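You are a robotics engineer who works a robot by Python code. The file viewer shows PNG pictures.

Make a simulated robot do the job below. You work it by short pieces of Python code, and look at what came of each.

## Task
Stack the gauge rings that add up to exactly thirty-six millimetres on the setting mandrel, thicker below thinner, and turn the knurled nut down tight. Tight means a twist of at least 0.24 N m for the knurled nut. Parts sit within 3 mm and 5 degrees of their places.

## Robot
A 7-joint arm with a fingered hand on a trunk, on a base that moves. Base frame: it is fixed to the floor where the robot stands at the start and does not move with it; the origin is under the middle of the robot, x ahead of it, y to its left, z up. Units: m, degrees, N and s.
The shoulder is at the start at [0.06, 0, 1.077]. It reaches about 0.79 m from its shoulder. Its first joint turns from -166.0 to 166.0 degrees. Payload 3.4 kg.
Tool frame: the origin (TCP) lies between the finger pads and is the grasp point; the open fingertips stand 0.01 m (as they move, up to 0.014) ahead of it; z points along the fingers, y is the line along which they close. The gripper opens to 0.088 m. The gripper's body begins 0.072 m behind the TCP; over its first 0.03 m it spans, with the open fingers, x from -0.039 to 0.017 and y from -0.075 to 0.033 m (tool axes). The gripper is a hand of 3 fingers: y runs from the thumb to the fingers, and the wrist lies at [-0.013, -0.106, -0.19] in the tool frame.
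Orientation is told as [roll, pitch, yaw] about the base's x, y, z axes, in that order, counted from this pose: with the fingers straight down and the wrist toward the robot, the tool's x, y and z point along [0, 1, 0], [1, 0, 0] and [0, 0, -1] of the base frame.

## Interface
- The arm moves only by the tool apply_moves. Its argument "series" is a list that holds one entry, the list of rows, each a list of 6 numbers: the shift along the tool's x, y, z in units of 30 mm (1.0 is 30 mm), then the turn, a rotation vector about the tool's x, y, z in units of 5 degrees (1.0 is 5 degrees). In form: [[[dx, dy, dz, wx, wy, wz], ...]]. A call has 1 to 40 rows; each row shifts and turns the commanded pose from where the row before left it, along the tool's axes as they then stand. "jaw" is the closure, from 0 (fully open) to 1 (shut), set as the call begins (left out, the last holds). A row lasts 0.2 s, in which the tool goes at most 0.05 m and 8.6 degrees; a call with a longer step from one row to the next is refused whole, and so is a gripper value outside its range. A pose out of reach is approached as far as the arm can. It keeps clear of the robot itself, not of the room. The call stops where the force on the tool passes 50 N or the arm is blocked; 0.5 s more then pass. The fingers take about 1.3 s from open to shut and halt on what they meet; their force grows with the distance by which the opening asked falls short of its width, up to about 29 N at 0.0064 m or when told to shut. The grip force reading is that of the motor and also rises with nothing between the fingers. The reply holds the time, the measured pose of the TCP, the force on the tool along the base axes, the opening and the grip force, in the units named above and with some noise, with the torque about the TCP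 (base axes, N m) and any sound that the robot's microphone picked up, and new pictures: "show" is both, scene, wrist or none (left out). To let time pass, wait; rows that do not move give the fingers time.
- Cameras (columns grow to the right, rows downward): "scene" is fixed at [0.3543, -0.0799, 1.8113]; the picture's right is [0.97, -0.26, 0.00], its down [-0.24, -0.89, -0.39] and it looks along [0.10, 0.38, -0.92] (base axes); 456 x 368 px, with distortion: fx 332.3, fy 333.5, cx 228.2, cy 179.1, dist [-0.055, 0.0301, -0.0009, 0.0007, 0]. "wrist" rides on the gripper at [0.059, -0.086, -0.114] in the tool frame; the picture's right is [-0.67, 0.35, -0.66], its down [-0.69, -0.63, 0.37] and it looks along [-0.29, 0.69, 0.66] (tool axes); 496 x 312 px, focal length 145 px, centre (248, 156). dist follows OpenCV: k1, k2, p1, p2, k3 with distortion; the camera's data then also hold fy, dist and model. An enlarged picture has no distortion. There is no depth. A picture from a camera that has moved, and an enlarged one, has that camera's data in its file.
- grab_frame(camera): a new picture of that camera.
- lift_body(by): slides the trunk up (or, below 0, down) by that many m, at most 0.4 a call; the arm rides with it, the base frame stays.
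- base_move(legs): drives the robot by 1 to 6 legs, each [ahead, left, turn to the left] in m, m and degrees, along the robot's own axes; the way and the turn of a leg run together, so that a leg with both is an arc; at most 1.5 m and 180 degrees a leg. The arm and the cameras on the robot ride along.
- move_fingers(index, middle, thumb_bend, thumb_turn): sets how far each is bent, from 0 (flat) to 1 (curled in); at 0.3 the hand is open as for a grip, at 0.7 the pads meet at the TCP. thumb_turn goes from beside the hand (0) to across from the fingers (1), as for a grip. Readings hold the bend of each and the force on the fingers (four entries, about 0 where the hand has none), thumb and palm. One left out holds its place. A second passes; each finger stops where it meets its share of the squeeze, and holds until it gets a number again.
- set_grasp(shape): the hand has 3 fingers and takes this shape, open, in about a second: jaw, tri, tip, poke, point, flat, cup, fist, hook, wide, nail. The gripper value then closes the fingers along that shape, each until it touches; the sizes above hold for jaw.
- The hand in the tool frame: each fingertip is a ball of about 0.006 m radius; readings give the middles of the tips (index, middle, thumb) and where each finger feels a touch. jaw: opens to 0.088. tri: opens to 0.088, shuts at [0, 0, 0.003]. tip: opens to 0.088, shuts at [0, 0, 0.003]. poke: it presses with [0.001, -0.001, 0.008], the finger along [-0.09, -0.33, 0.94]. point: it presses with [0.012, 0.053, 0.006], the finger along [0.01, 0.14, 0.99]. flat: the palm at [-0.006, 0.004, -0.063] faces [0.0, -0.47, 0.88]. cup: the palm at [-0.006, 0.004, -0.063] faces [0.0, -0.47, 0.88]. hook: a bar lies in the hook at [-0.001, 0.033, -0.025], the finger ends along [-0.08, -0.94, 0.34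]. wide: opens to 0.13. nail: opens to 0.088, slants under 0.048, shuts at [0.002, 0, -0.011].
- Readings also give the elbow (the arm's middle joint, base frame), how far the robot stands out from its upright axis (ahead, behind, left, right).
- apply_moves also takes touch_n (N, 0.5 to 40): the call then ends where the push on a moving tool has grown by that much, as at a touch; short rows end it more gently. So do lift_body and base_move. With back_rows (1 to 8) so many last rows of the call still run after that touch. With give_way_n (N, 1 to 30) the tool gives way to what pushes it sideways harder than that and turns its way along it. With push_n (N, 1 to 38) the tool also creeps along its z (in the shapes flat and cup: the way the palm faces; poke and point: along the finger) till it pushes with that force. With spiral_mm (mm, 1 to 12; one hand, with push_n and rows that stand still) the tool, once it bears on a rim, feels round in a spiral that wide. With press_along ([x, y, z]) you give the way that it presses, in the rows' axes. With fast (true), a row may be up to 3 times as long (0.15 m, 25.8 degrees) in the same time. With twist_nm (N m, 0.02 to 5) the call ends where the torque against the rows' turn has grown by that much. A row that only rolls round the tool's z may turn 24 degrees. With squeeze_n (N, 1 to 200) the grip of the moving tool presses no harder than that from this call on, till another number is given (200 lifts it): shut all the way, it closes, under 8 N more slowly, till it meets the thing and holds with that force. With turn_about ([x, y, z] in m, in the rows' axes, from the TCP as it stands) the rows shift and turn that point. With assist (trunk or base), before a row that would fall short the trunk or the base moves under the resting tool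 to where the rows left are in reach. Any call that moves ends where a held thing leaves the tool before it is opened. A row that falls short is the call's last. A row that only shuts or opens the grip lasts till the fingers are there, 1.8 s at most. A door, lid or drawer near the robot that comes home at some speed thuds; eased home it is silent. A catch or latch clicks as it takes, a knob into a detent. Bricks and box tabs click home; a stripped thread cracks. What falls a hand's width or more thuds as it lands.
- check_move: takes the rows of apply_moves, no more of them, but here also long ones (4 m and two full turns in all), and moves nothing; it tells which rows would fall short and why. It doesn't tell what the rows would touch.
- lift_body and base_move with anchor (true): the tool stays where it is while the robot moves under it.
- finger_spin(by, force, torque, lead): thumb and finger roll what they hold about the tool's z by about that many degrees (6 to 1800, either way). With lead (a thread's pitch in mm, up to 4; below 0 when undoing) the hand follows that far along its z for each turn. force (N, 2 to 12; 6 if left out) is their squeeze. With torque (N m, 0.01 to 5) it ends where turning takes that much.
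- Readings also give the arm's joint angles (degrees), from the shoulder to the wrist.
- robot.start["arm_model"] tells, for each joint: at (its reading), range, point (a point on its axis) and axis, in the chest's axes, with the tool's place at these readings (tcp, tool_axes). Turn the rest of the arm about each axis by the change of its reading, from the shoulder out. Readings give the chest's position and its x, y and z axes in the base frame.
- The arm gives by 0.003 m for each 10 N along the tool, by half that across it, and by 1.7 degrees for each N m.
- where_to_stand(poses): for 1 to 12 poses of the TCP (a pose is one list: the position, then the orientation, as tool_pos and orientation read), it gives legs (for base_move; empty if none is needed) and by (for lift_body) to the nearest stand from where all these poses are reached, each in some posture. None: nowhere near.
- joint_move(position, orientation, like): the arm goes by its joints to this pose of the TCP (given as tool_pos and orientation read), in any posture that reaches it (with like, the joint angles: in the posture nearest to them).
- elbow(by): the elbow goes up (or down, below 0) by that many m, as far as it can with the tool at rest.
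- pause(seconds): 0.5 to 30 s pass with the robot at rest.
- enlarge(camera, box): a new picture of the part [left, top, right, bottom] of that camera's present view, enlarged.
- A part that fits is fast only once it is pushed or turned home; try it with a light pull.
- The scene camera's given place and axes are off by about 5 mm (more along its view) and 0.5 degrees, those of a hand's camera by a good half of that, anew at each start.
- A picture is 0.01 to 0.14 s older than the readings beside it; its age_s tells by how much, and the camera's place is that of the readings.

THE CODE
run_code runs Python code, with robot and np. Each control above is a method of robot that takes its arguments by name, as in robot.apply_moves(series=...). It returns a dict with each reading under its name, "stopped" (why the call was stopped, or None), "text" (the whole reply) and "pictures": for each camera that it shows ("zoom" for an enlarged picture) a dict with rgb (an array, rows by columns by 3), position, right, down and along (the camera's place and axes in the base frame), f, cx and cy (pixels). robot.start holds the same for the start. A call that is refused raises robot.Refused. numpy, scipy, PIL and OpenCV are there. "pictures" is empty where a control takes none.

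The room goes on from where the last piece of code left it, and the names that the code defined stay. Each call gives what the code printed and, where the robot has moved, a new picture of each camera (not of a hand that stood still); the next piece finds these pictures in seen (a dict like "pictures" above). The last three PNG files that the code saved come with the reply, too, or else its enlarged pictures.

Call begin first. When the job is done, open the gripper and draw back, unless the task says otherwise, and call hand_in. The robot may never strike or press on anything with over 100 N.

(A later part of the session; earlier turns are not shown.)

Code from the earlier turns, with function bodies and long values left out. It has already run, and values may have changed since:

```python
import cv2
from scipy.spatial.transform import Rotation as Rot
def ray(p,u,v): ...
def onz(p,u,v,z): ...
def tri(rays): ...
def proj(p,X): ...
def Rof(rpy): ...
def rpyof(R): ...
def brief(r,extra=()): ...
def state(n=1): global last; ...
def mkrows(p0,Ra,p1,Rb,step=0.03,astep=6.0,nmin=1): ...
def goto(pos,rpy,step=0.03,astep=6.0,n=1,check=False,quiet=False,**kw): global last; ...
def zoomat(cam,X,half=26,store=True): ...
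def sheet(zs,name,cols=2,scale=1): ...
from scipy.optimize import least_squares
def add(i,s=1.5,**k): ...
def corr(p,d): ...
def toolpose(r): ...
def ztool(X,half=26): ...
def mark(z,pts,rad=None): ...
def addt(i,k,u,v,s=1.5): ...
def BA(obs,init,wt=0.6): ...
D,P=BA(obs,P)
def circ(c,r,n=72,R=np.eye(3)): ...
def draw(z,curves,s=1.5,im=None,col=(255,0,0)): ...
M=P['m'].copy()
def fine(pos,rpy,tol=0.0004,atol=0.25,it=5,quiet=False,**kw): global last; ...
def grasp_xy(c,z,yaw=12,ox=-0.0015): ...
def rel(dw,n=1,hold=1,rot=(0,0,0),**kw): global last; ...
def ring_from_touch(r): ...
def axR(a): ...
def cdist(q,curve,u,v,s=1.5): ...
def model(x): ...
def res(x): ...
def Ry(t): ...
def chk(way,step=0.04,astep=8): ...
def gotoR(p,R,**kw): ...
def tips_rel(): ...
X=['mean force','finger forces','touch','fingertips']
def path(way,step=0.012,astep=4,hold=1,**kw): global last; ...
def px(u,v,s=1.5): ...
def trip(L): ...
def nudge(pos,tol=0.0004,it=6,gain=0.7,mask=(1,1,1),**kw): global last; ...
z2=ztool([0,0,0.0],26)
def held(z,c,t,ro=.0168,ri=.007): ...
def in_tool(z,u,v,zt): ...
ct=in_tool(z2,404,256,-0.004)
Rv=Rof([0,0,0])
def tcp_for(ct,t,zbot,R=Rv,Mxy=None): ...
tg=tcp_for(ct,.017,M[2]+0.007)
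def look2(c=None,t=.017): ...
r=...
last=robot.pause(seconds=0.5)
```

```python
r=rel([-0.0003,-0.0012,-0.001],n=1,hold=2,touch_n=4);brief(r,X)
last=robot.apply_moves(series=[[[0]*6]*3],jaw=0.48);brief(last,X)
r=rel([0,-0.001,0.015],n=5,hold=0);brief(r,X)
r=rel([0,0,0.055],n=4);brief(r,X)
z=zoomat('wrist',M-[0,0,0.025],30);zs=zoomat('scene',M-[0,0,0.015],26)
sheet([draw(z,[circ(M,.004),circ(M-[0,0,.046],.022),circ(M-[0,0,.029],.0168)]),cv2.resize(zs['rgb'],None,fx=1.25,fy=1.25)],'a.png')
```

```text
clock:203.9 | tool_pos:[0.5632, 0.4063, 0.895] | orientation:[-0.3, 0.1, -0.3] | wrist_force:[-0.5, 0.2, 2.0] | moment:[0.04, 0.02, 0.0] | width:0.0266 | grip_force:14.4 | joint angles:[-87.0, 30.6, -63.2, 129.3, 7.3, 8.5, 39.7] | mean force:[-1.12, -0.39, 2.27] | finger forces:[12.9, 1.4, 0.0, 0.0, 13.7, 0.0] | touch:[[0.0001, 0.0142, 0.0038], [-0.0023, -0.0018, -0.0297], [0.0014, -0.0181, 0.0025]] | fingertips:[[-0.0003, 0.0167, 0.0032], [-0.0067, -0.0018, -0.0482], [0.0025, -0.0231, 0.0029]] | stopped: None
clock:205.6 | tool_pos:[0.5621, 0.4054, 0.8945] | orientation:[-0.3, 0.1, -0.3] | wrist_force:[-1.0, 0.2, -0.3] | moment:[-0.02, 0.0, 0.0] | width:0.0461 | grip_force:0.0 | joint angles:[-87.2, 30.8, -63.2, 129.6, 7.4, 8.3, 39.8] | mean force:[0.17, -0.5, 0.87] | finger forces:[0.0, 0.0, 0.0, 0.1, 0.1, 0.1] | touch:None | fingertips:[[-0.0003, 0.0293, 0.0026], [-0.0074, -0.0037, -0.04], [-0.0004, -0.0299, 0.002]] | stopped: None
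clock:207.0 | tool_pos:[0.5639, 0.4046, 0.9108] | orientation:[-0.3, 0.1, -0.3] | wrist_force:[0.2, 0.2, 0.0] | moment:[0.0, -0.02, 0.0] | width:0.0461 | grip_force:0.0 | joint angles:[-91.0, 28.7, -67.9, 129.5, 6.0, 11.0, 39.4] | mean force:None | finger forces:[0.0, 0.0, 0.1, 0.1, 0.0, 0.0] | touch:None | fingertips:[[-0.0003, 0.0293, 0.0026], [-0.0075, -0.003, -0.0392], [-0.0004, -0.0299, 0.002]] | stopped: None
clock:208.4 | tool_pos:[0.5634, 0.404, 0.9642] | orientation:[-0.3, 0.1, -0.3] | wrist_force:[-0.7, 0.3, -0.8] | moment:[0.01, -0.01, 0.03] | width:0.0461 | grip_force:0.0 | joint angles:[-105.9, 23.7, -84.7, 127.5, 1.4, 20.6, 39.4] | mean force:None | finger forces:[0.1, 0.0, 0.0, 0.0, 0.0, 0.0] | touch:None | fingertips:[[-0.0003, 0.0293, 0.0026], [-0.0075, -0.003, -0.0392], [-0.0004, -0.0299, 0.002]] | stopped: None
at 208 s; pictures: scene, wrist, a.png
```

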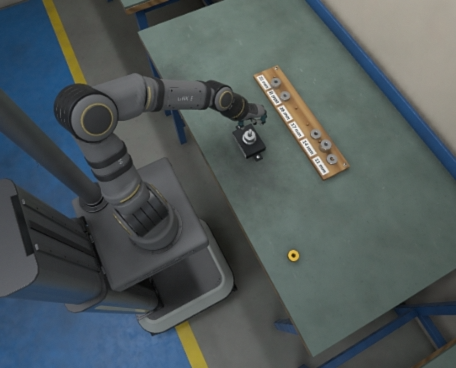

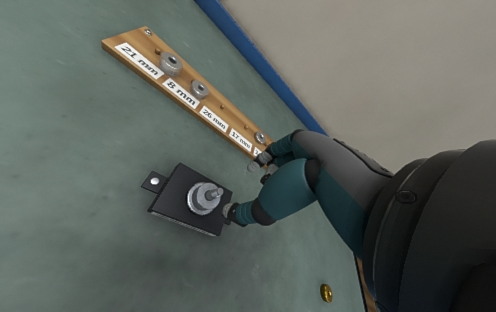

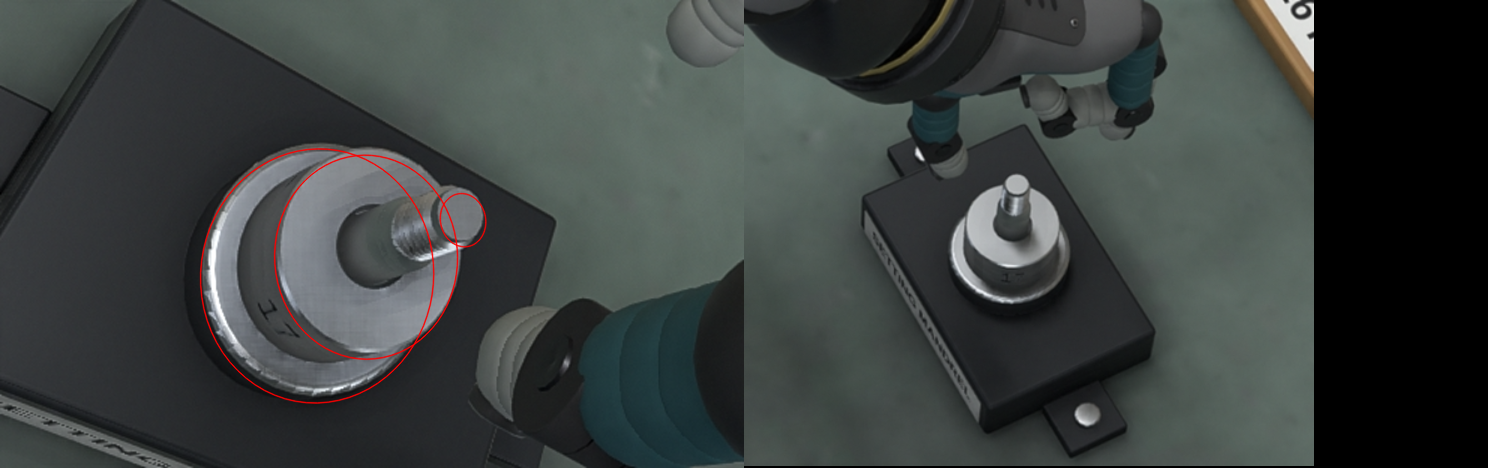

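```python
Rv=Rof([0,0,12])
last=robot.apply_moves(series=[[[0]*6]*2],jaw=0.42)
c11=P['r11'].copy();c11[2]=0.8745
r=path([([0.70,0.38,0.96],Rv),([c11[0],c11[1],0.93],Rv),([c11[0],c11[1],0.895],Rv)],step=0.02);brief(r,['elbow'])
last=robot.pause(seconds=0.5)
z=zoomat('wrist',c11,26);zs=zoomat('scene',c11,26)
sheet([draw(z,[circ(c11,.0168),circ(c11,.007),circ(c11-[0,0,.011],.0168)]),cv2.resize(zs['rgb'],None,fx=1.25,fy=1.25)],'a.png')
```

```text
clock:213.3 | tool_pos:[0.7736, 0.3714, 0.8944] | orientation:[0.4, 0.0, 12.0] | wrist_force:[-0.7, 1.0, -0.2] | moment:[0.03, 0.03, -0.02] | width:0.0513 | grip_force:0.1 | joint angles:[-18.7, 44.3, -18.7, 84.2, 25.2, 17.5, -11.9] | elbow:[0.4083, 0.2892, 1.2401] | stopped: None
at 214 s; pictures: scene, wrist, a.png
```

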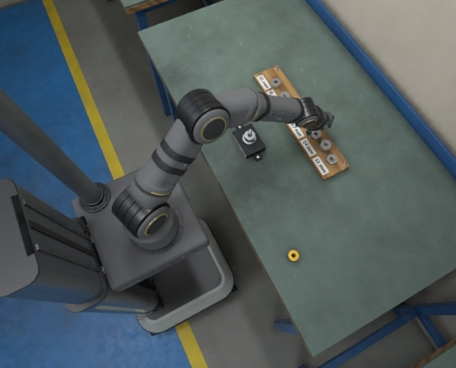

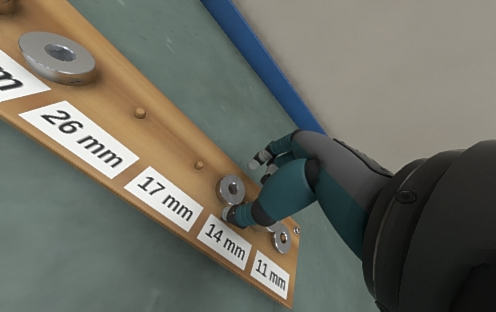

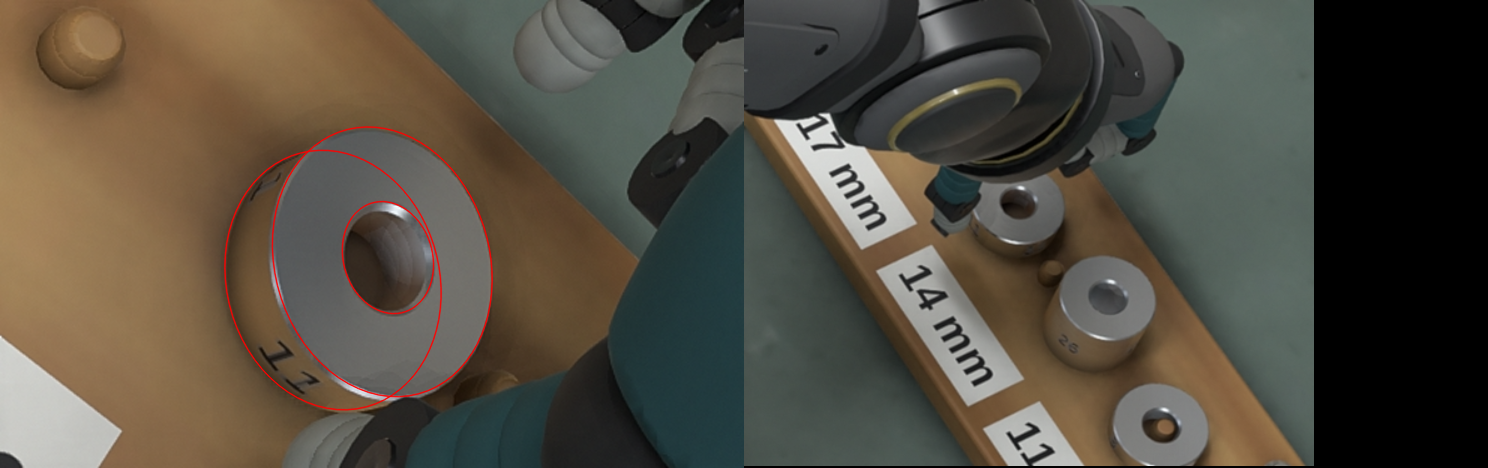

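```python
tg=c11-Rv@np.array([0.0,-0.0015,0]);tg[2]=0.878
r=path([(tg,Rv)],step=0.005,touch_n=3);brief(r)
nudge(tg,tol=0.0005,mask=(1,1,0),it=4)
r=rel([0,0,-0.008],n=8,hold=0,touch_n=2.5);brief(r,X)
last=robot.pause(seconds=0.5);brief(last,X)
p,R=toolpose(last);print('ring in tool',R.T@(c11-p))
```

```text
clock:215.0 | tool_pos:[0.7758, 0.37, 0.879] | orientation:[-0.5, -0.1, 11.9] | wrist_force:[0.0, -0.2, 0.3] | moment:[0.0, 0.0, -0.01] | width:0.0513 | grip_force:0.0 | joint angles:[-18.4, 46.5, -18.3, 83.7, 25.2, 15.7, -12.0] | stopped: None
[-0.   0.6 -0. ] [-0.7  0.4  0. ] [-0.6  0.5  0. ] [-0.2  0.1  0. ] 
clock:219.6 | tool_pos:[0.7745, 0.3725, 0.8741] | orientation:[-0.5, 0.0, 12.0] | wrist_force:[-1.0, 0.1, 1.8] | moment:[-0.01, 0.04, 0.03] | width:0.0521 | grip_force:0.1 | joint angles:[-18.6, 47.1, -18.1, 83.7, 25.3, 15.1, -11.8] | mean force:None | finger forces:[0.3, 0.0, 0.0, 0.0, 1.2, 0.1] | touch:[None, None, [0.0028, -0.0369, 0.0108]] | fingertips:[[0.0003, 0.0321, 0.0028], [-0.0075, -0.003, -0.0392], [0.0, -0.032, 0.0021]] | stopped: stopped in row 8: the force on the tool changed by as much as was asked; the commanded pose now lies on the row's line, as far along as the tool got
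clock:220.1 | tool_pos:[0.7748, 0.3709, 0.8734] | orientation:[-0.4, -0.1, 11.9] | wrist_force:[0.1, 0.8, 0.9] | moment:[-0.02, -0.07, -0.02] | width:0.0496 | grip_force:0.1 | joint angles:[-18.4, 47.1, -18.0, 83.6, 25.3, 15.0, -11.9] | mean force:[-0.34, 0.27, 1.08] | finger forces:[1.1, 0.0, 0.0, 0.1, 0.0, 0.0] | touch:[[0.0023, 0.0354, 0.01], None, None] | fingertips:[[0.0003, 0.0321, 0.0028], [-0.0075, -0.003, -0.0392], [0.0005, -0.0321, 0.0026]] | stopped: None
ring in tool [-0.00053575 -0.00058949 -0.00109732]
at 220 s; pictures: scene, wrist
```

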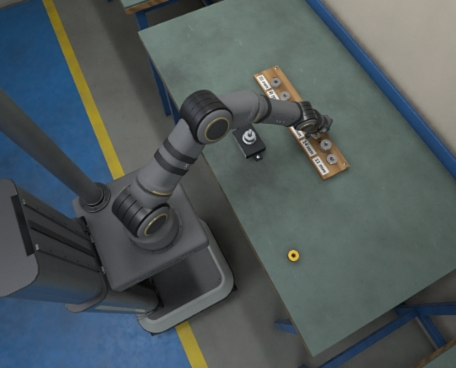

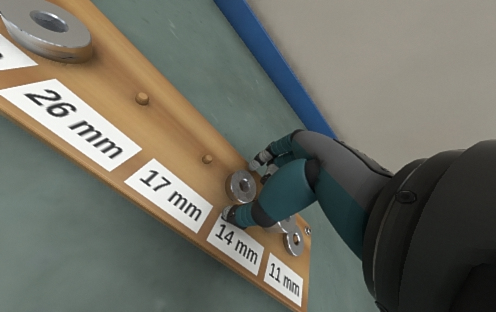

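```python
last=robot.apply_moves(series=[[[0]*6]*6],jaw=1.0,squeeze_n=12);brief(last,X)
pgrip=np.array(last['tool_pos'])
z0=ztool([0,0,0.0],26)
r=rel([0,0,0.005],n=2,hold=2);brief(last,X)
z1=ztool([0,0,0.0],26)
last=robot.pause(seconds=5);brief(last,X)
z2=ztool([0,0,0.0],26)
c=[0,-0.002,pgrip[2]-0.8745]
sheet([held(z,c,.011) for z in (z0,z1,z2)],'a.png')
```

```text
clock:222.0 | tool_pos:[0.775, 0.3711, 0.8738] | orientation:[-0.4, -0.2, 11.9] | wrist_force:[1.1, 0.0, 2.2] | moment:[0.03, -0.04, -0.03] | width:0.0276 | grip_force:11.5 | joint angles:[-18.4, 47.0, -18.0, 83.7, 25.3, 14.9, -11.9] | mean force:[0.23, 0.07, 2.03] | finger forces:[13.2, 0.1, 0.1, 0.1, 11.6, 0.0] | touch:[[0.0006, 0.0167, 0.0036], None, [0.0013, -0.0163, 0.0026]] | fingertips:[[0.0003, 0.0193, 0.0025], [-0.0084, -0.0025, -0.0448], [-0.0006, -0.0215, 0.0015]] | stopped: None
clock:222.9 | tool_pos:[0.7755, 0.3712, 0.8779] | orientation:[-0.5, -0.1, 11.9] | wrist_force:[-0.8, 0.0, -0.2] | moment:[-0.02, -0.05, 0.0] | width:0.0276 | grip_force:12.6 | joint angles:[-18.7, 46.6, -18.4, 83.6, 25.1, 15.6, -11.6] | mean force:[-0.18, -0.07, -0.48] | finger forces:[11.2, 0.0, 0.0, 0.1, 11.2, 0.0] | touch:[[-0.0006, 0.0156, 0.0026], None, [0.0015, -0.0167, 0.0023]] | fingertips:[[0.0003, 0.0193, 0.0025], [-0.0087, -0.0023, -0.049], [-0.0006, -0.0215, 0.0015]] | stopped: None
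clock:227.9 | tool_pos:[0.7755, 0.3712, 0.8779] | orientation:[-0.5, -0.1, 11.9] | wrist_force:[-0.4, 0.7, -1.1] | moment:[0.01, 0.01, -0.01] | width:0.0268 | grip_force:12.3 | joint angles:[-18.6, 46.6, -18.4, 83.6, 25.1, 15.6, -11.6] | mean force:[0.14, 0.02, -0.75] | finger forces:[11.3, 0.1, 0.0, 0.0, 11.4, 0.0] | touch:[[-0.0013, 0.0159, 0.0023], None, [-0.0006, -0.0169, 0.0014]] | fingertips:[[0.0003, 0.0193, 0.0025], [-0.0087, -0.0023, -0.049], [-0.0014, -0.0204, 0.0028]] | stopped: None
at 228 s; pictures: scene, wrist, a.png
```

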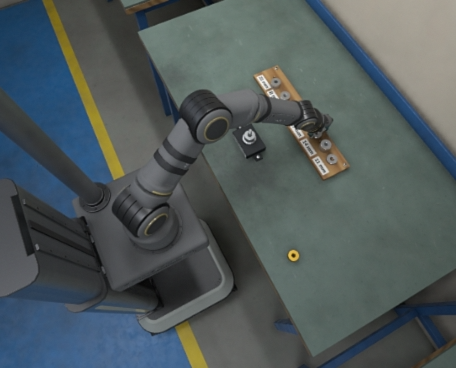

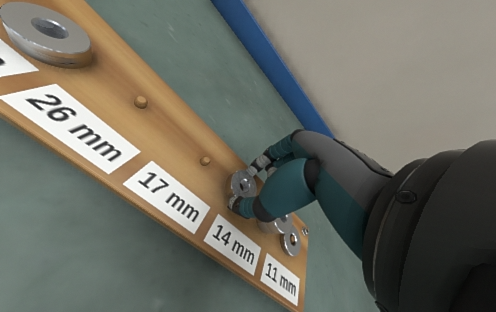

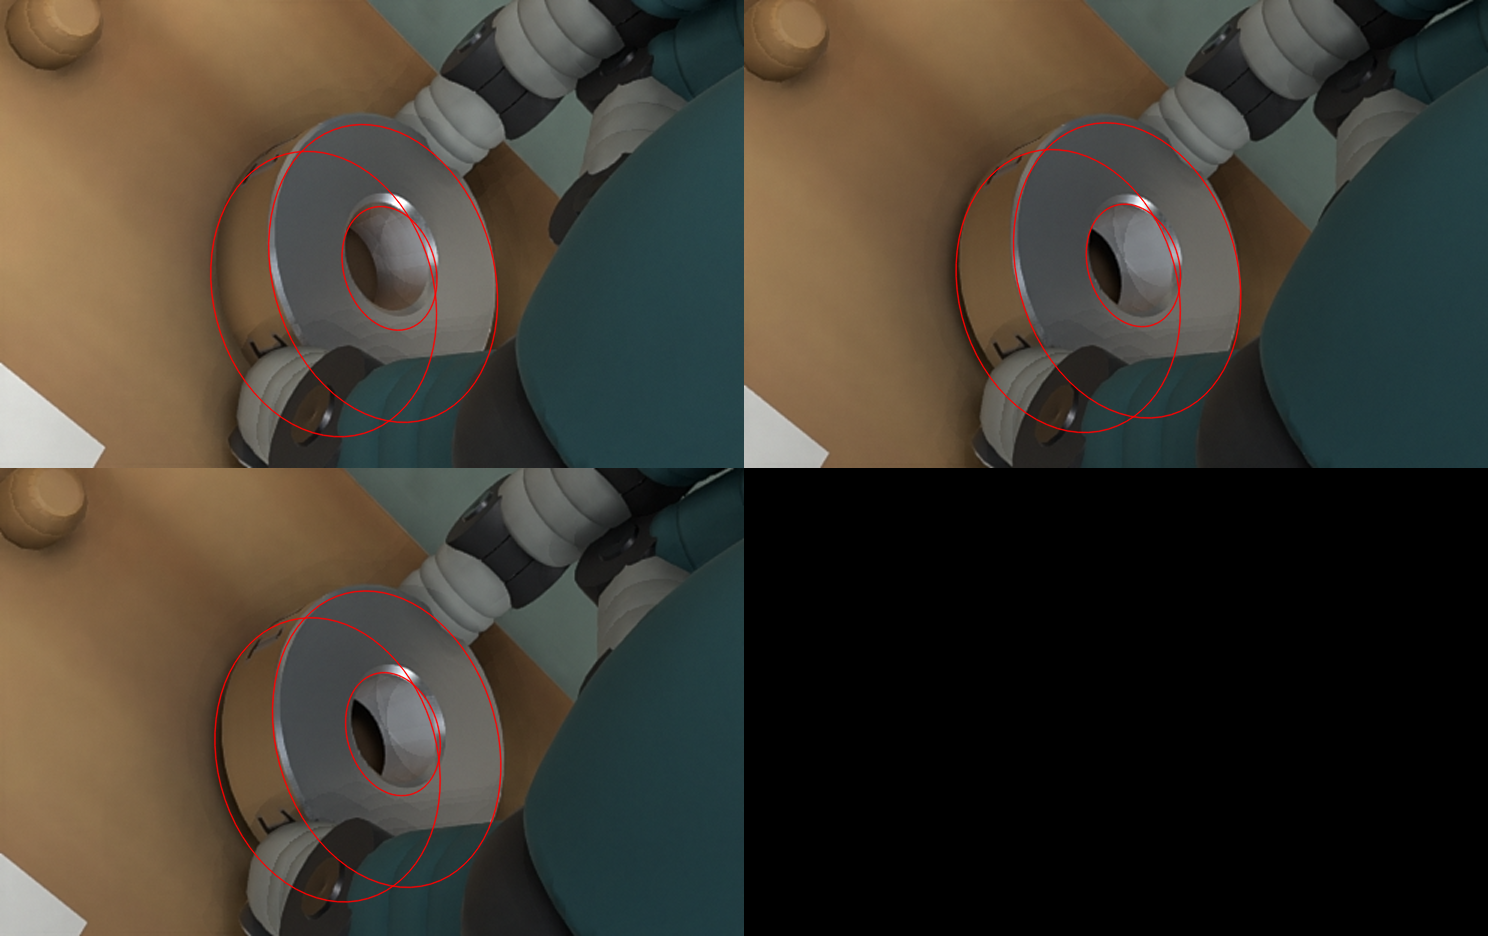

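```python
ct=in_tool(z2,396,259,-0.0007);print(ct)
M2=M+[0.0005,0,0]
tg=tcp_for(ct,.011,M[2]+0.007,Rv,M2);print(tg)
r=path([([0.775,0.371,0.885],Rv),([0.72,0.375,0.885],Rv),([0.635,0.41,0.885],Rv),([0.625,0.41,tg[2]+0.004],Rv),(tg+[0,0,0.004],Rv)],step=0.012);brief(r,X)
if not r['stopped']:
    nudge(tg,tol=0.0006,it=3)
    z=ztool([0,0,0.012],30);zs=zoomat('scene',M,26)
    im=held(z,ct,.011);im=draw(z,[circ(M2,.004),circ(M2-[0,0,.046],.022)],im=im,col=(0,255,0))
    sheet([im,cv2.resize(zs['rgb'],None,fx=1.25,fy=1.25)],'a.png');brief(last,X)
```

```text
[ 6.07812680e-05 -1.20462802e-03 -7.00000000e-04]
[0.56236339 0.40864009 0.94336707]
clock:233.7 | tool_pos:[0.5615, 0.4076, 0.9478] | orientation:[0.2, 0.1, 11.9] | wrist_force:[-0.2, 0.1, -0.6] | moment:[0.05, -0.04, -0.03] | width:0.0271 | grip_force:11.9 | joint angles:[-99.5, 17.7, -79.1, 130.8, 9.1, 11.9, 18.4] | mean force:None | finger forces:[11.3, 0.0, 0.0, 0.0, 11.4, 0.0] | touch:[[-0.0009, 0.0161, 0.0032], None, [-0.0002, -0.0174, 0.0017]] | fingertips:[[0.0003, 0.0193, 0.0025], [-0.0087, -0.0023, -0.049], [-0.0004, -0.0212, 0.0023]] | stopped: None
[ 0.9  1.  -4.4] [ 0.2  1.8 -2.7] [-0.1 -1.3 -0.5] [ 0.3 -0.8 -0.6] 
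clock:235.8 | tool_pos:[0.5621, 0.4094, 0.944] | orientation:[0.2, 0.1, 11.9] | wrist_force:[-0.8, 0.5, -1.3] | moment:[0.01, 0.0, -0.01] | width:0.0271 | grip_force:11.5 | joint angles:[-96.7, 18.2, -76.0, 130.7, 9.9, 11.0, 18.2] | mean force:[0.39, 0.14, -0.93] | finger forces:[11.3, 0.0, 0.0, 0.0, 11.3, 0.0] | touch:[[-0.0016, 0.0157, 0.0036], None, [0.0004, -0.0168, 0.0022]] | fingertips:[[0.0003, 0.0193, 0.0025], [-0.0087, -0.0023, -0.049], [-0.0004, -0.0212, 0.0023]] | stopped: None
at 236 s; pictures: scene, wrist, a.png
```

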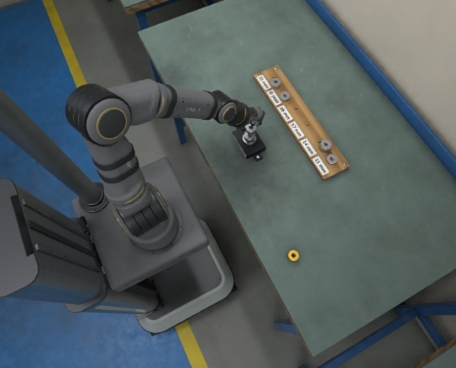

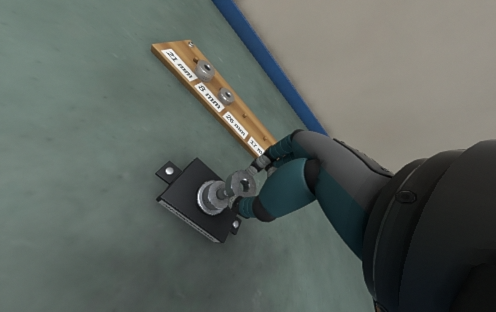

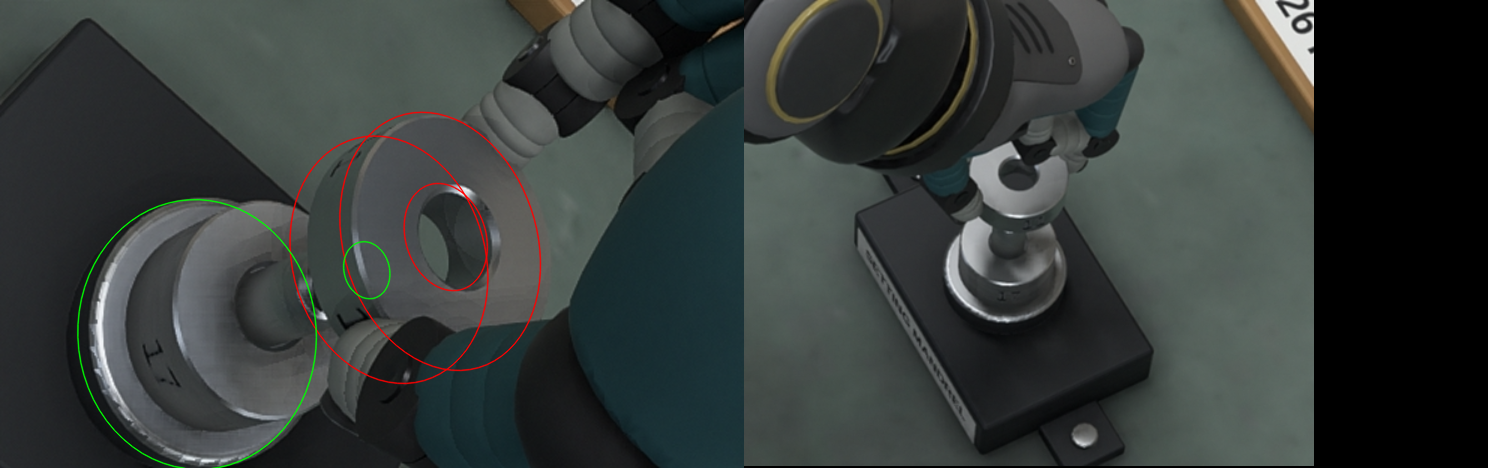

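```python
def fitheld(z,pts,t,c0,ro=.017,ri=.007,s=1.5,prior=0.001):
    q=corr(z,D);p,R=z['tool_pos'],Rof(z['rpy'])
    def mod(x):
        Rr=R@Rot.from_rotvec([x[3],x[4],0]).as_matrix();c=p+R@x[:3]
        return {'i':circ(c,ri,200,Rr),'o':circ(c+Rr[:,2]*0.0004,ro,200,Rr),'b':circ(c+Rr[:,2]*(t-0.0005),ro,200,Rr)},c,Rr
    def res(x):
        m=mod(x)[0];return [cdist(q,m[k],u,v,s) for k,u,v in pts]+[(x[2]-c0[2])/prior,x[3]/0.1,x[4]/0.1]
    so=least_squares(res,list(c0)+[0,0],x_scale=[1e-3]*3+[.02]*2)
    m,c,Rr=mod(so.x);print('centre in tool',(so.x[:3]*1000).round(1),'tilt',np.degrees(so.x[3:]).round(1),so.fun.round(1))
    print('bottom centre world',(c+Rr[:,2]*t).round(4))
    return so.x,m,c+Rr[:,2]*t
x,m,bc=fitheld(z,[('i',419,222),('i',455,184),('i',501,240),('i',467,291),('o',351,215),('o',430,114),('o',549,255),('b',308,235),('b',330,165)],.011,ct)
def fitcirc(z,pts,c0,r,s=1.5):
    q=corr(z,D)
    so=least_squares(lambda x:[cdist(q,circ([x[0],x[1],c0[2]],r,200),u,v,s) for u,v in pts],c0[:2],x_scale=1e-3)
    print('circle',so.x.round(4),so.fun.round(1));return np.r_[so.x,c0[2]]
d=fitcirc(z,[(86,335),(200,200),(115,245),(190,462),(112,420)],M2-[0,0,.046],.022)
d2=fitcirc(z,[(172,305),(260,201),(205,222),(275,419),(195,375)],M2-[0,0,.029],.017)
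sheet([draw(z,list(m.values())+[circ(d,.022),circ(d2,.017)],s=2)],'a.png',cols=1)
```

```text
centre in tool [-2.1  0.5 -0.3] tilt [-1.1  0.5] [ 0.2 -0.4 -1.  -0.2 -0.9  0.3  1.1  0.8 -0.1  0.4 -0.2  0.1]
bottom centre world [0.5632 0.4076 0.9333]
circle [0.5623 0.4077] [-0.1 -0.8 -1.  -2.5  1.9]
circle [0.5631 0.4073] [ 0.1 -0.1  0.4  0.5 -0.5]
at 236 s; pictures: a.png
```

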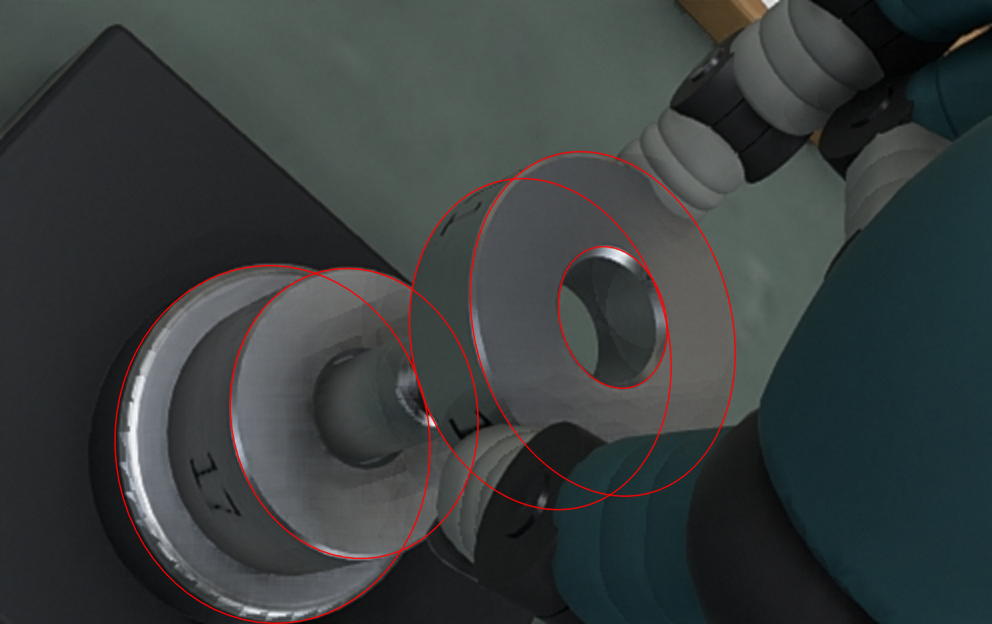

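```python
r=rel([-0.0007,0,-0.014],n=7,hold=0,touch_n=3);brief(r,X)
if not r['stopped']:
    r=rel([0,0,-0.026],n=13,hold=0,touch_n=3);brief(r,X)
last=robot.pause(seconds=0.5);brief(last,X)
z=look2()
```

```text
clock:237.6 | tool_pos:[0.561, 0.4078, 0.9298] | orientation:[0.2, 0.1, 11.9] | wrist_force:[-0.3, 0.4, -1.1] | moment:[0.01, 0.02, 0.0] | width:0.0271 | grip_force:12.0 | joint angles:[-90.8, 19.0, -69.7, 131.4, 11.3, 8.2, 17.4] | mean force:None | finger forces:[11.3, 0.1, 0.0, 0.0, 11.3, 0.0] | touch:[[-0.0011, 0.0158, 0.0035], None, [0.0009, -0.0175, 0.0016]] | fingertips:[[0.0003, 0.0193, 0.0025], [-0.0087, -0.0023, -0.049], [-0.0004, -0.0212, 0.0023]] | stopped: None
clock:240.6 | tool_pos:[0.5607, 0.4096, 0.9084] | orientation:[0.2, 0.1, 11.9] | wrist_force:[-0.1, 0.6, 1.3] | moment:[0.0, 0.01, 0.02] | width:0.0273 | grip_force:12.0 | joint angles:[-82.4, 20.7, -60.5, 131.9, 13.1, 4.3, 16.6] | mean force:None | finger forces:[12.2, 0.0, 0.0, 0.0, 11.9, 0.0] | touch:[[-0.0014, 0.0162, 0.0034], None, [-0.0001, -0.0165, 0.0027]] | fingertips:[[0.0003, 0.0193, 0.0025], [-0.0087, -0.0023, -0.049], [0.0009, -0.0211, 0.0032]] | stopped: stopped in row 13: the force on the tool changed by as much as was asked; the commanded pose now lies on the row's line, as far along as the tool got
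clock:241.2 | tool_pos:[0.5607, 0.4097, 0.9084] | orientation:[0.2, 0.1, 11.9] | wrist_force:[0.7, 0.4, 0.7] | moment:[0.02, 0.0, 0.0] | width:0.0273 | grip_force:11.8 | joint angles:[-82.4, 20.7, -60.5, 131.9, 13.1, 4.3, 16.6] | mean force:[0.52, 1.04, 0.8] | finger forces:[12.2, 0.0, 0.1, 0.1, 11.9, 0.0] | touch:[[-0.0007, 0.0158, 0.003], None, [-0.0001, -0.0165, 0.0033]] | fingertips:[[0.0003, 0.0193, 0.0025], [-0.0087, -0.0023, -0.049], [0.0009, -0.0211, 0.0032]] | stopped: None
at 241 s; pictures: scene, wrist, a.png
```

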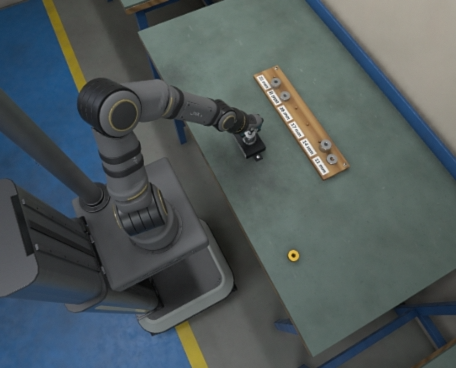

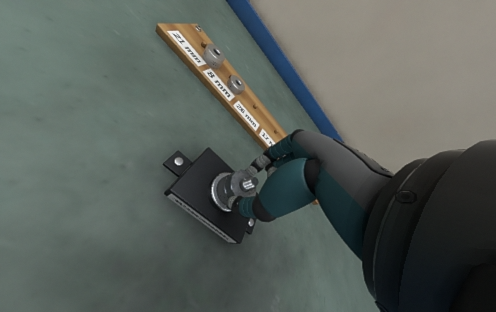

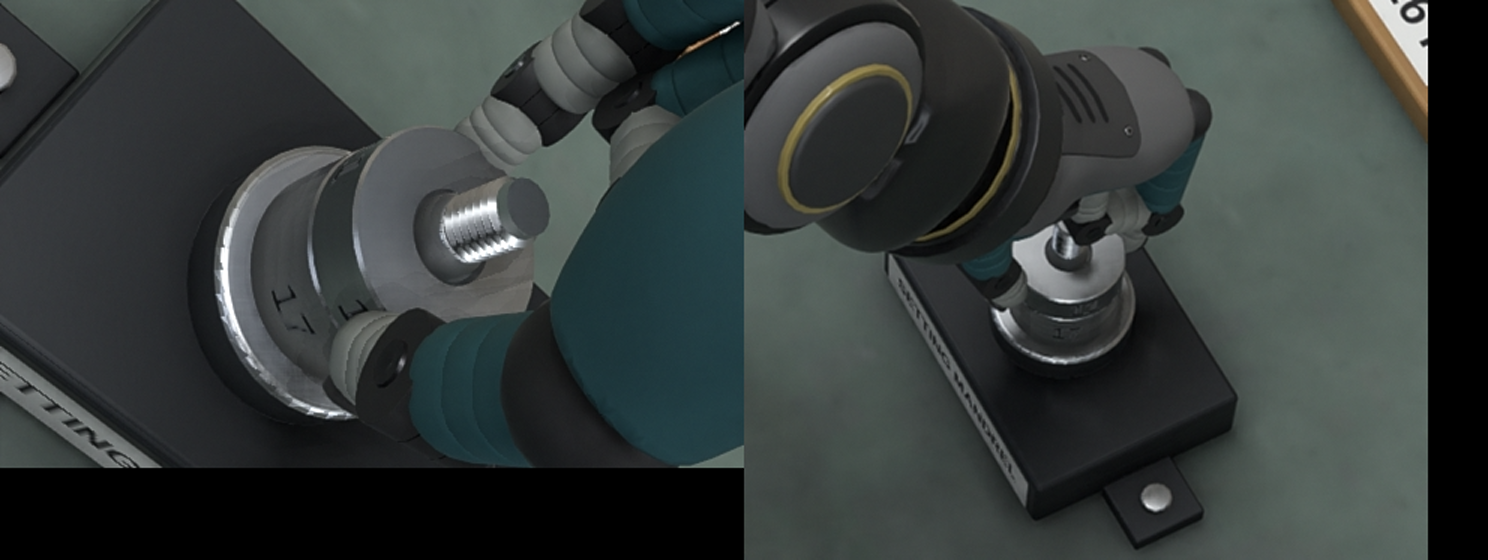

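```python
last=robot.apply_moves(series=[[[0]*6]*3],jaw=0.45);brief(last,X)
r=rel([0,0,0.015],n=4,hold=0);r=rel([0,0,0.04],n=3);brief(r)
z1=zoomat('wrist',M-[0,0,0.02],30)
robot.set_grasp(shape='nail');last=robot.apply_moves(series=[[[0]*6]*3],jaw=0.49);brief(last,X)
c8=np.array([0.7945,0.2722,0.8715])
r=path([([0.74,0.29,0.95],Rv),([c8[0],c8[1],0.92],Rv),([c8[0],c8[1],0.885],Rv)],step=0.02);brief(r,['elbow'])
last=robot.pause(seconds=0.5)
z=zoomat('wrist',c8,26);zs=zoomat('scene',c8,26)
sheet([draw(z,[circ(c8,.0168),circ(c8,.007),circ(c8-[0,0,.008],.0168)]),cv2.resize(zs['rgb'],None,fx=1.25,fy=1.25),draw(z1,[])],'a.png')
```

```text
clock:242.9 | tool_pos:[0.5607, 0.4095, 0.9083] | orientation:[0.2, 0.1, 11.9] | wrist_force:[1.2, -0.1, 0.2] | moment:[0.02, 0.01, 0.02] | width:0.0476 | grip_force:0.0 | joint angles:[-82.3, 20.7, -60.5, 132.0, 13.1, 4.2, 16.6] | mean force:[0.07, 0.06, 0.34] | finger forces:[0.0, 0.0, 0.0, 0.1, 0.0, 0.0] | touch:None | fingertips:[[0.0009, 0.0295, 0.0034], [-0.008, -0.0038, -0.0395], [-0.0002, -0.0319, 0.0031]] | stopped: None
clock:245.2 | tool_pos:[0.5602, 0.409, 0.9646] | orientation:[0.2, 0.1, 12.0] | wrist_force:[0.1, -0.1, 0.1] | moment:[0.0, 0.01, -0.03] | width:0.0476 | grip_force:0.0 | joint angles:[-106.7, 17.0, -86.5, 130.0, 7.5, 14.8, 19.4] | stopped: None
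clock:248.1 | tool_pos:[0.5604, 0.4089, 0.9645] | orientation:[0.2, 0.1, 11.9] | wrist_force:[-0.7, 0.4, 0.0] | moment:[-0.03, -0.02, 0.0] | width:0.045 | grip_force:0.1 | joint angles:[-106.6, 17.1, -86.4, 130.0, 7.5, 14.8, 19.4] | mean force:[0.06, 0.01, 0.16] | finger forces:[0.0, 0.0, 0.0, 0.1, 0.1, 0.0] | touch:None | fingertips:[[-0.0004, 0.0284, -0.0114], [-0.0077, -0.0029, -0.0392], [0.0007, -0.0288, -0.0118]] | stopped: None
clock:252.1 | tool_pos:[0.7965, 0.2716, 0.884] | orientation:[-0.1, -0.1, 12.5] | wrist_force:[-0.2, 1.3, 0.2] | moment:[0.01, 0.0, -0.01] | width:0.045 | grip_force:0.0 | joint angles:[-3.4, 45.3, -14.7, 83.7, 42.3, 18.7, -40.1] | elbow:[0.4282, 0.2402, 1.2364] | stopped: None
at 253 s; pictures: scene, wrist, a.png
```

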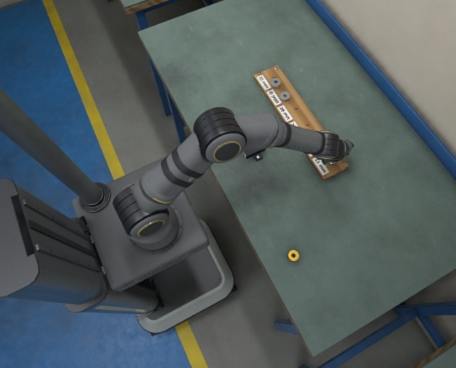

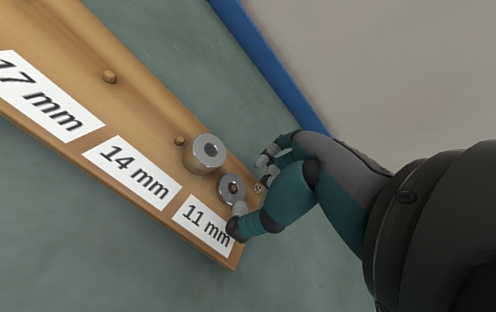

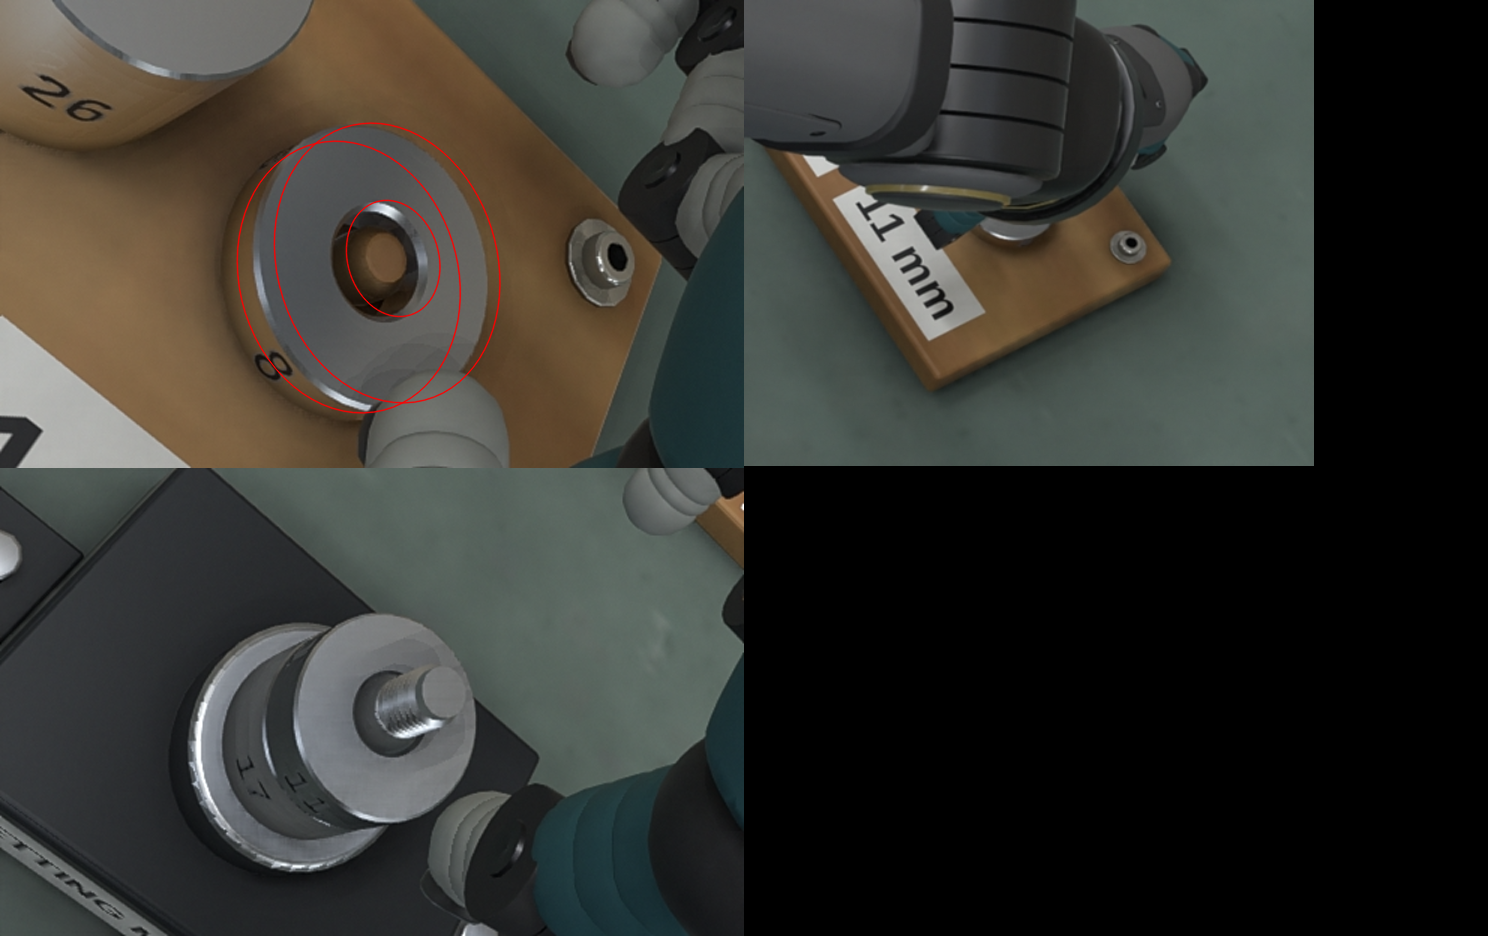

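```python
q=corr(z,D)
pts=[('i',331,255),('i',372,201),('i',428,268),('i',385,322),('o',253,245),('o',355,125),('o',487,285),('o',360,410),('b',222,268)]
def mod(x): return {'i':circ(x,.007,200),'o':circ(x-[0,0,.0004],.017,200),'b':circ(x-[0,0,.0075],.017,200)}
so=least_squares(lambda x:[cdist(q,mod(x)[k],u,v) for k,u,v in pts],c8,x_scale=1e-3);print(so.x.round(4),so.fun.round(1))
c8=onz(q,*px(380,261),0.8712);print(c8)
tg=c8-Rv@np.array([0.0002,-0.0005,0]);tg[2]=0.864
r=path([(tg,Rv)],step=0.005,touch_n=3);brief(r,X)
nudge(tg,tol=0.0005,mask=(1,1,0),it=4)
r=rel([0,0,-0.010],n=10,hold=0,touch_n=2.5);brief(r,X)
last=robot.pause(seconds=0.5);brief(last,X)
p,R=toolpose(last);print('ring in tool',R.T@(c8-p))
z=zoomat('wrist',c8,26)
sheet([draw(z,[circ(c8,.0168),circ(c8,.007),circ(c8-[0,0,.008],.0168)])],'a.png')
```

```text
[0.7918 0.2734 0.8726] [ 0.2  1.6  0.5  0.1  0.5 -0.7 -0.6  0.8 -0.9]
[0.79270206 0.27308944 0.8712    ]
clock:254.1 | tool_pos:[0.7939, 0.2741, 0.8623] | orientation:[0.1, 0.4, 11.9] | wrist_force:[0.6, -0.2, 0.1] | moment:[-0.02, 0.0, -0.01] | width:0.045 | grip_force:0.1 | joint angles:[-2.5, 47.5, -12.8, 83.9, 43.1, 16.2, -40.8] | mean force:None | finger forces:[0.1, 0.0, 0.0, 0.1, 0.1, 0.1] | touch:None | fingertips:[[-0.0004, 0.0284, -0.0114], [-0.0077, -0.0029, -0.0392], [0.0007, -0.0288, -0.0118]] | stopped: None
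[-0.7 -1.1  0. ] [0.4 0.1 0. ] 
clock:257.1 | tool_pos:[0.7919, 0.2734, 0.8599] | orientation:[0.1, 0.3, 11.9] | wrist_force:[-0.4, -0.7, 2.8] | moment:[0.02, -0.07, -0.03] | width:0.0446 | grip_force:0.1 | joint angles:[-1.9, 47.6, -12.1, 84.2, 43.3, 15.7, -41.4] | mean force:None | finger forces:[2.0, 0.0, 0.1, 0.1, 0.0, 0.0] | touch:[[0.003, 0.026, -0.004], None, None] | fingertips:[[-0.0004, 0.0284, -0.0114], [-0.0077, -0.0029, -0.0392], [-0.0001, -0.0282, -0.0105]] | stopped: stopped in row 8: the force on the tool changed by as much as was asked; the commanded pose now lies on the row's line, as far along as the tool got
clock:257.6 | tool_pos:[0.7923, 0.2729, 0.8601] | orientation:[0.1, 0.3, 11.9] | wrist_force:[-0.1, 0.1, 0.8] | moment:[-0.02, -0.07, 0.01] | width:0.0446 | grip_force:0.1 | joint angles:[-1.7, 47.6, -11.9, 84.1, 43.3, 15.7, -41.6] | mean force:[-0.29, 0.02, 1.74] | finger forces:[1.6, 0.1, 0.1, 0.0, 0.1, 0.0] | touch:[[0.0022, 0.0257, -0.0043], None, None] | fingertips:[[-0.0006, 0.0274, -0.0097], [-0.0077, -0.0029, -0.0392], [-0.0001, -0.0282, -0.0105]] | stopped: None
ring in tool [ 0.00012184  0.00037435 -0.01110192]
at 258 s; pictures: scene, wrist, a.png
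```

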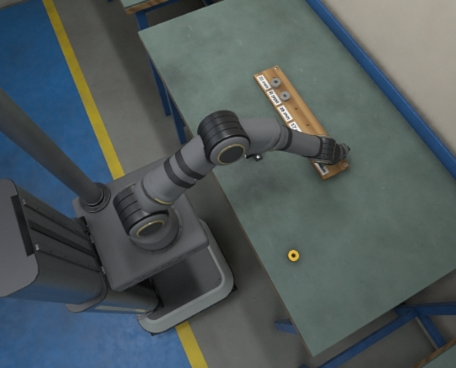

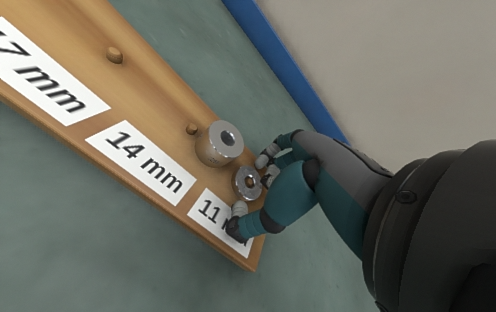

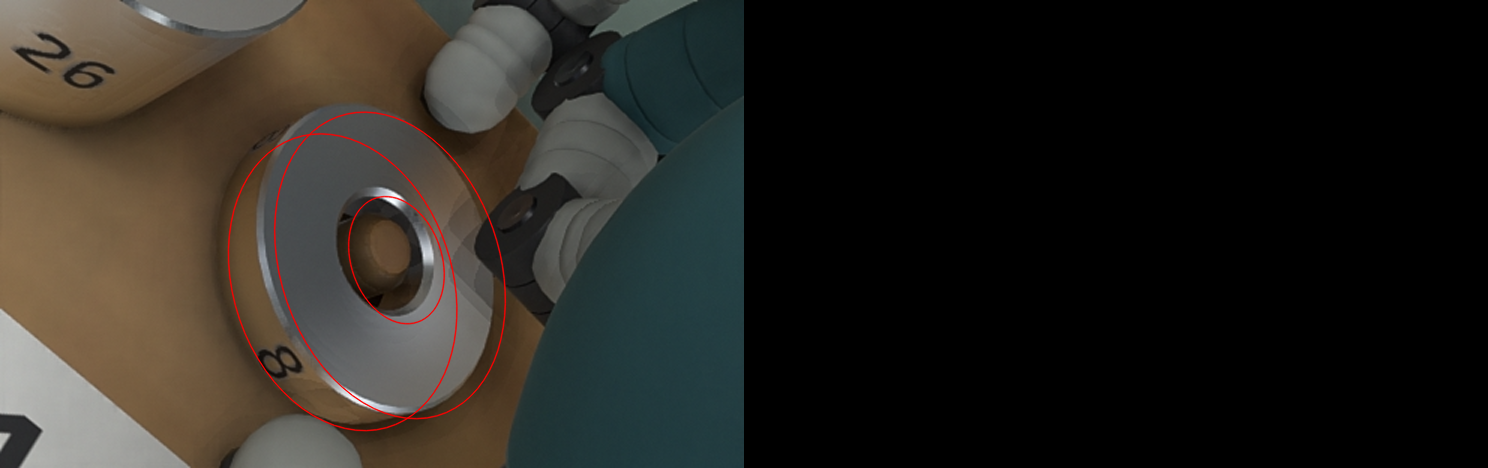

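```python
ct=in_tool(z,385,252,-0.012);print(ct)
p,R=z['tool_pos'],Rof(z['rpy']);c8=p+R@ct;print(c8)
r=rel([0,0,0.002],n=1,hold=1)
tg=c8-Rv@np.array([0.0002,-0.0003,0]);tg[2]=0.862
nudge(tg,tol=0.0005,mask=(1,1,0),it=4)
r=rel([0,0,-0.005],n=6,hold=0,touch_n=2.5);brief(r,X)
last=robot.pause(seconds=0.5);brief(last,X)
z=zoomat('wrist',c8,26)
sheet([held(z,[0,0,-0.012],.008)],'a.png')
```

```text
[ 0.00240673 -0.00091364 -0.012     ]
[0.79097556 0.27505908 0.8721088 ]
[0.2 3.2 0. ] [-0.1 -0.1  0. ] 
clock:261.2 | tool_pos:[0.7923, 0.2744, 0.8586] | orientation:[0.1, 0.2, 11.9] | wrist_force:[0.6, -0.6, 1.9] | moment:[0.07, -0.07, 0.0] | width:0.0444 | grip_force:0.0 | joint angles:[-2.1, 47.6, -12.0, 84.2, 43.1, 15.6, -41.1] | mean force:None | finger forces:[2.1, 0.0, 0.0, 0.0, 0.0, 0.1] | touch:[[0.0035, 0.0269, -0.0035], None, None] | fingertips:[[-0.0003, 0.028, -0.0098], [-0.0077, -0.0029, -0.0392], [-0.0001, -0.0282, -0.0105]] | stopped: stopped in row 6: the force on the tool changed by as much as was asked; the commanded pose now lies on the row's line, as far along as the tool got
clock:261.7 | tool_pos:[0.7922, 0.2743, 0.8586] | orientation:[0.1, 0.3, 11.9] | wrist_force:[0.7, 0.4, 1.2] | moment:[0.0, -0.08, 0.02] | width:0.0444 | grip_force:0.2 | joint angles:[-2.1, 47.6, -12.0, 84.2, 43.1, 15.6, -41.2] | mean force:[0.7, 0.52, 2.19] | finger forces:[2.2, 0.0, 0.0, 0.0, 0.1, 0.0] | touch:[[0.0031, 0.0259, -0.0042], None, None] | fingertips:[[-0.0003, 0.028, -0.0098], [-0.0077, -0.0029, -0.0392], [-0.0001, -0.0282, -0.0105]] | stopped: None
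at 262 s; pictures: scene, wrist, a.png
```

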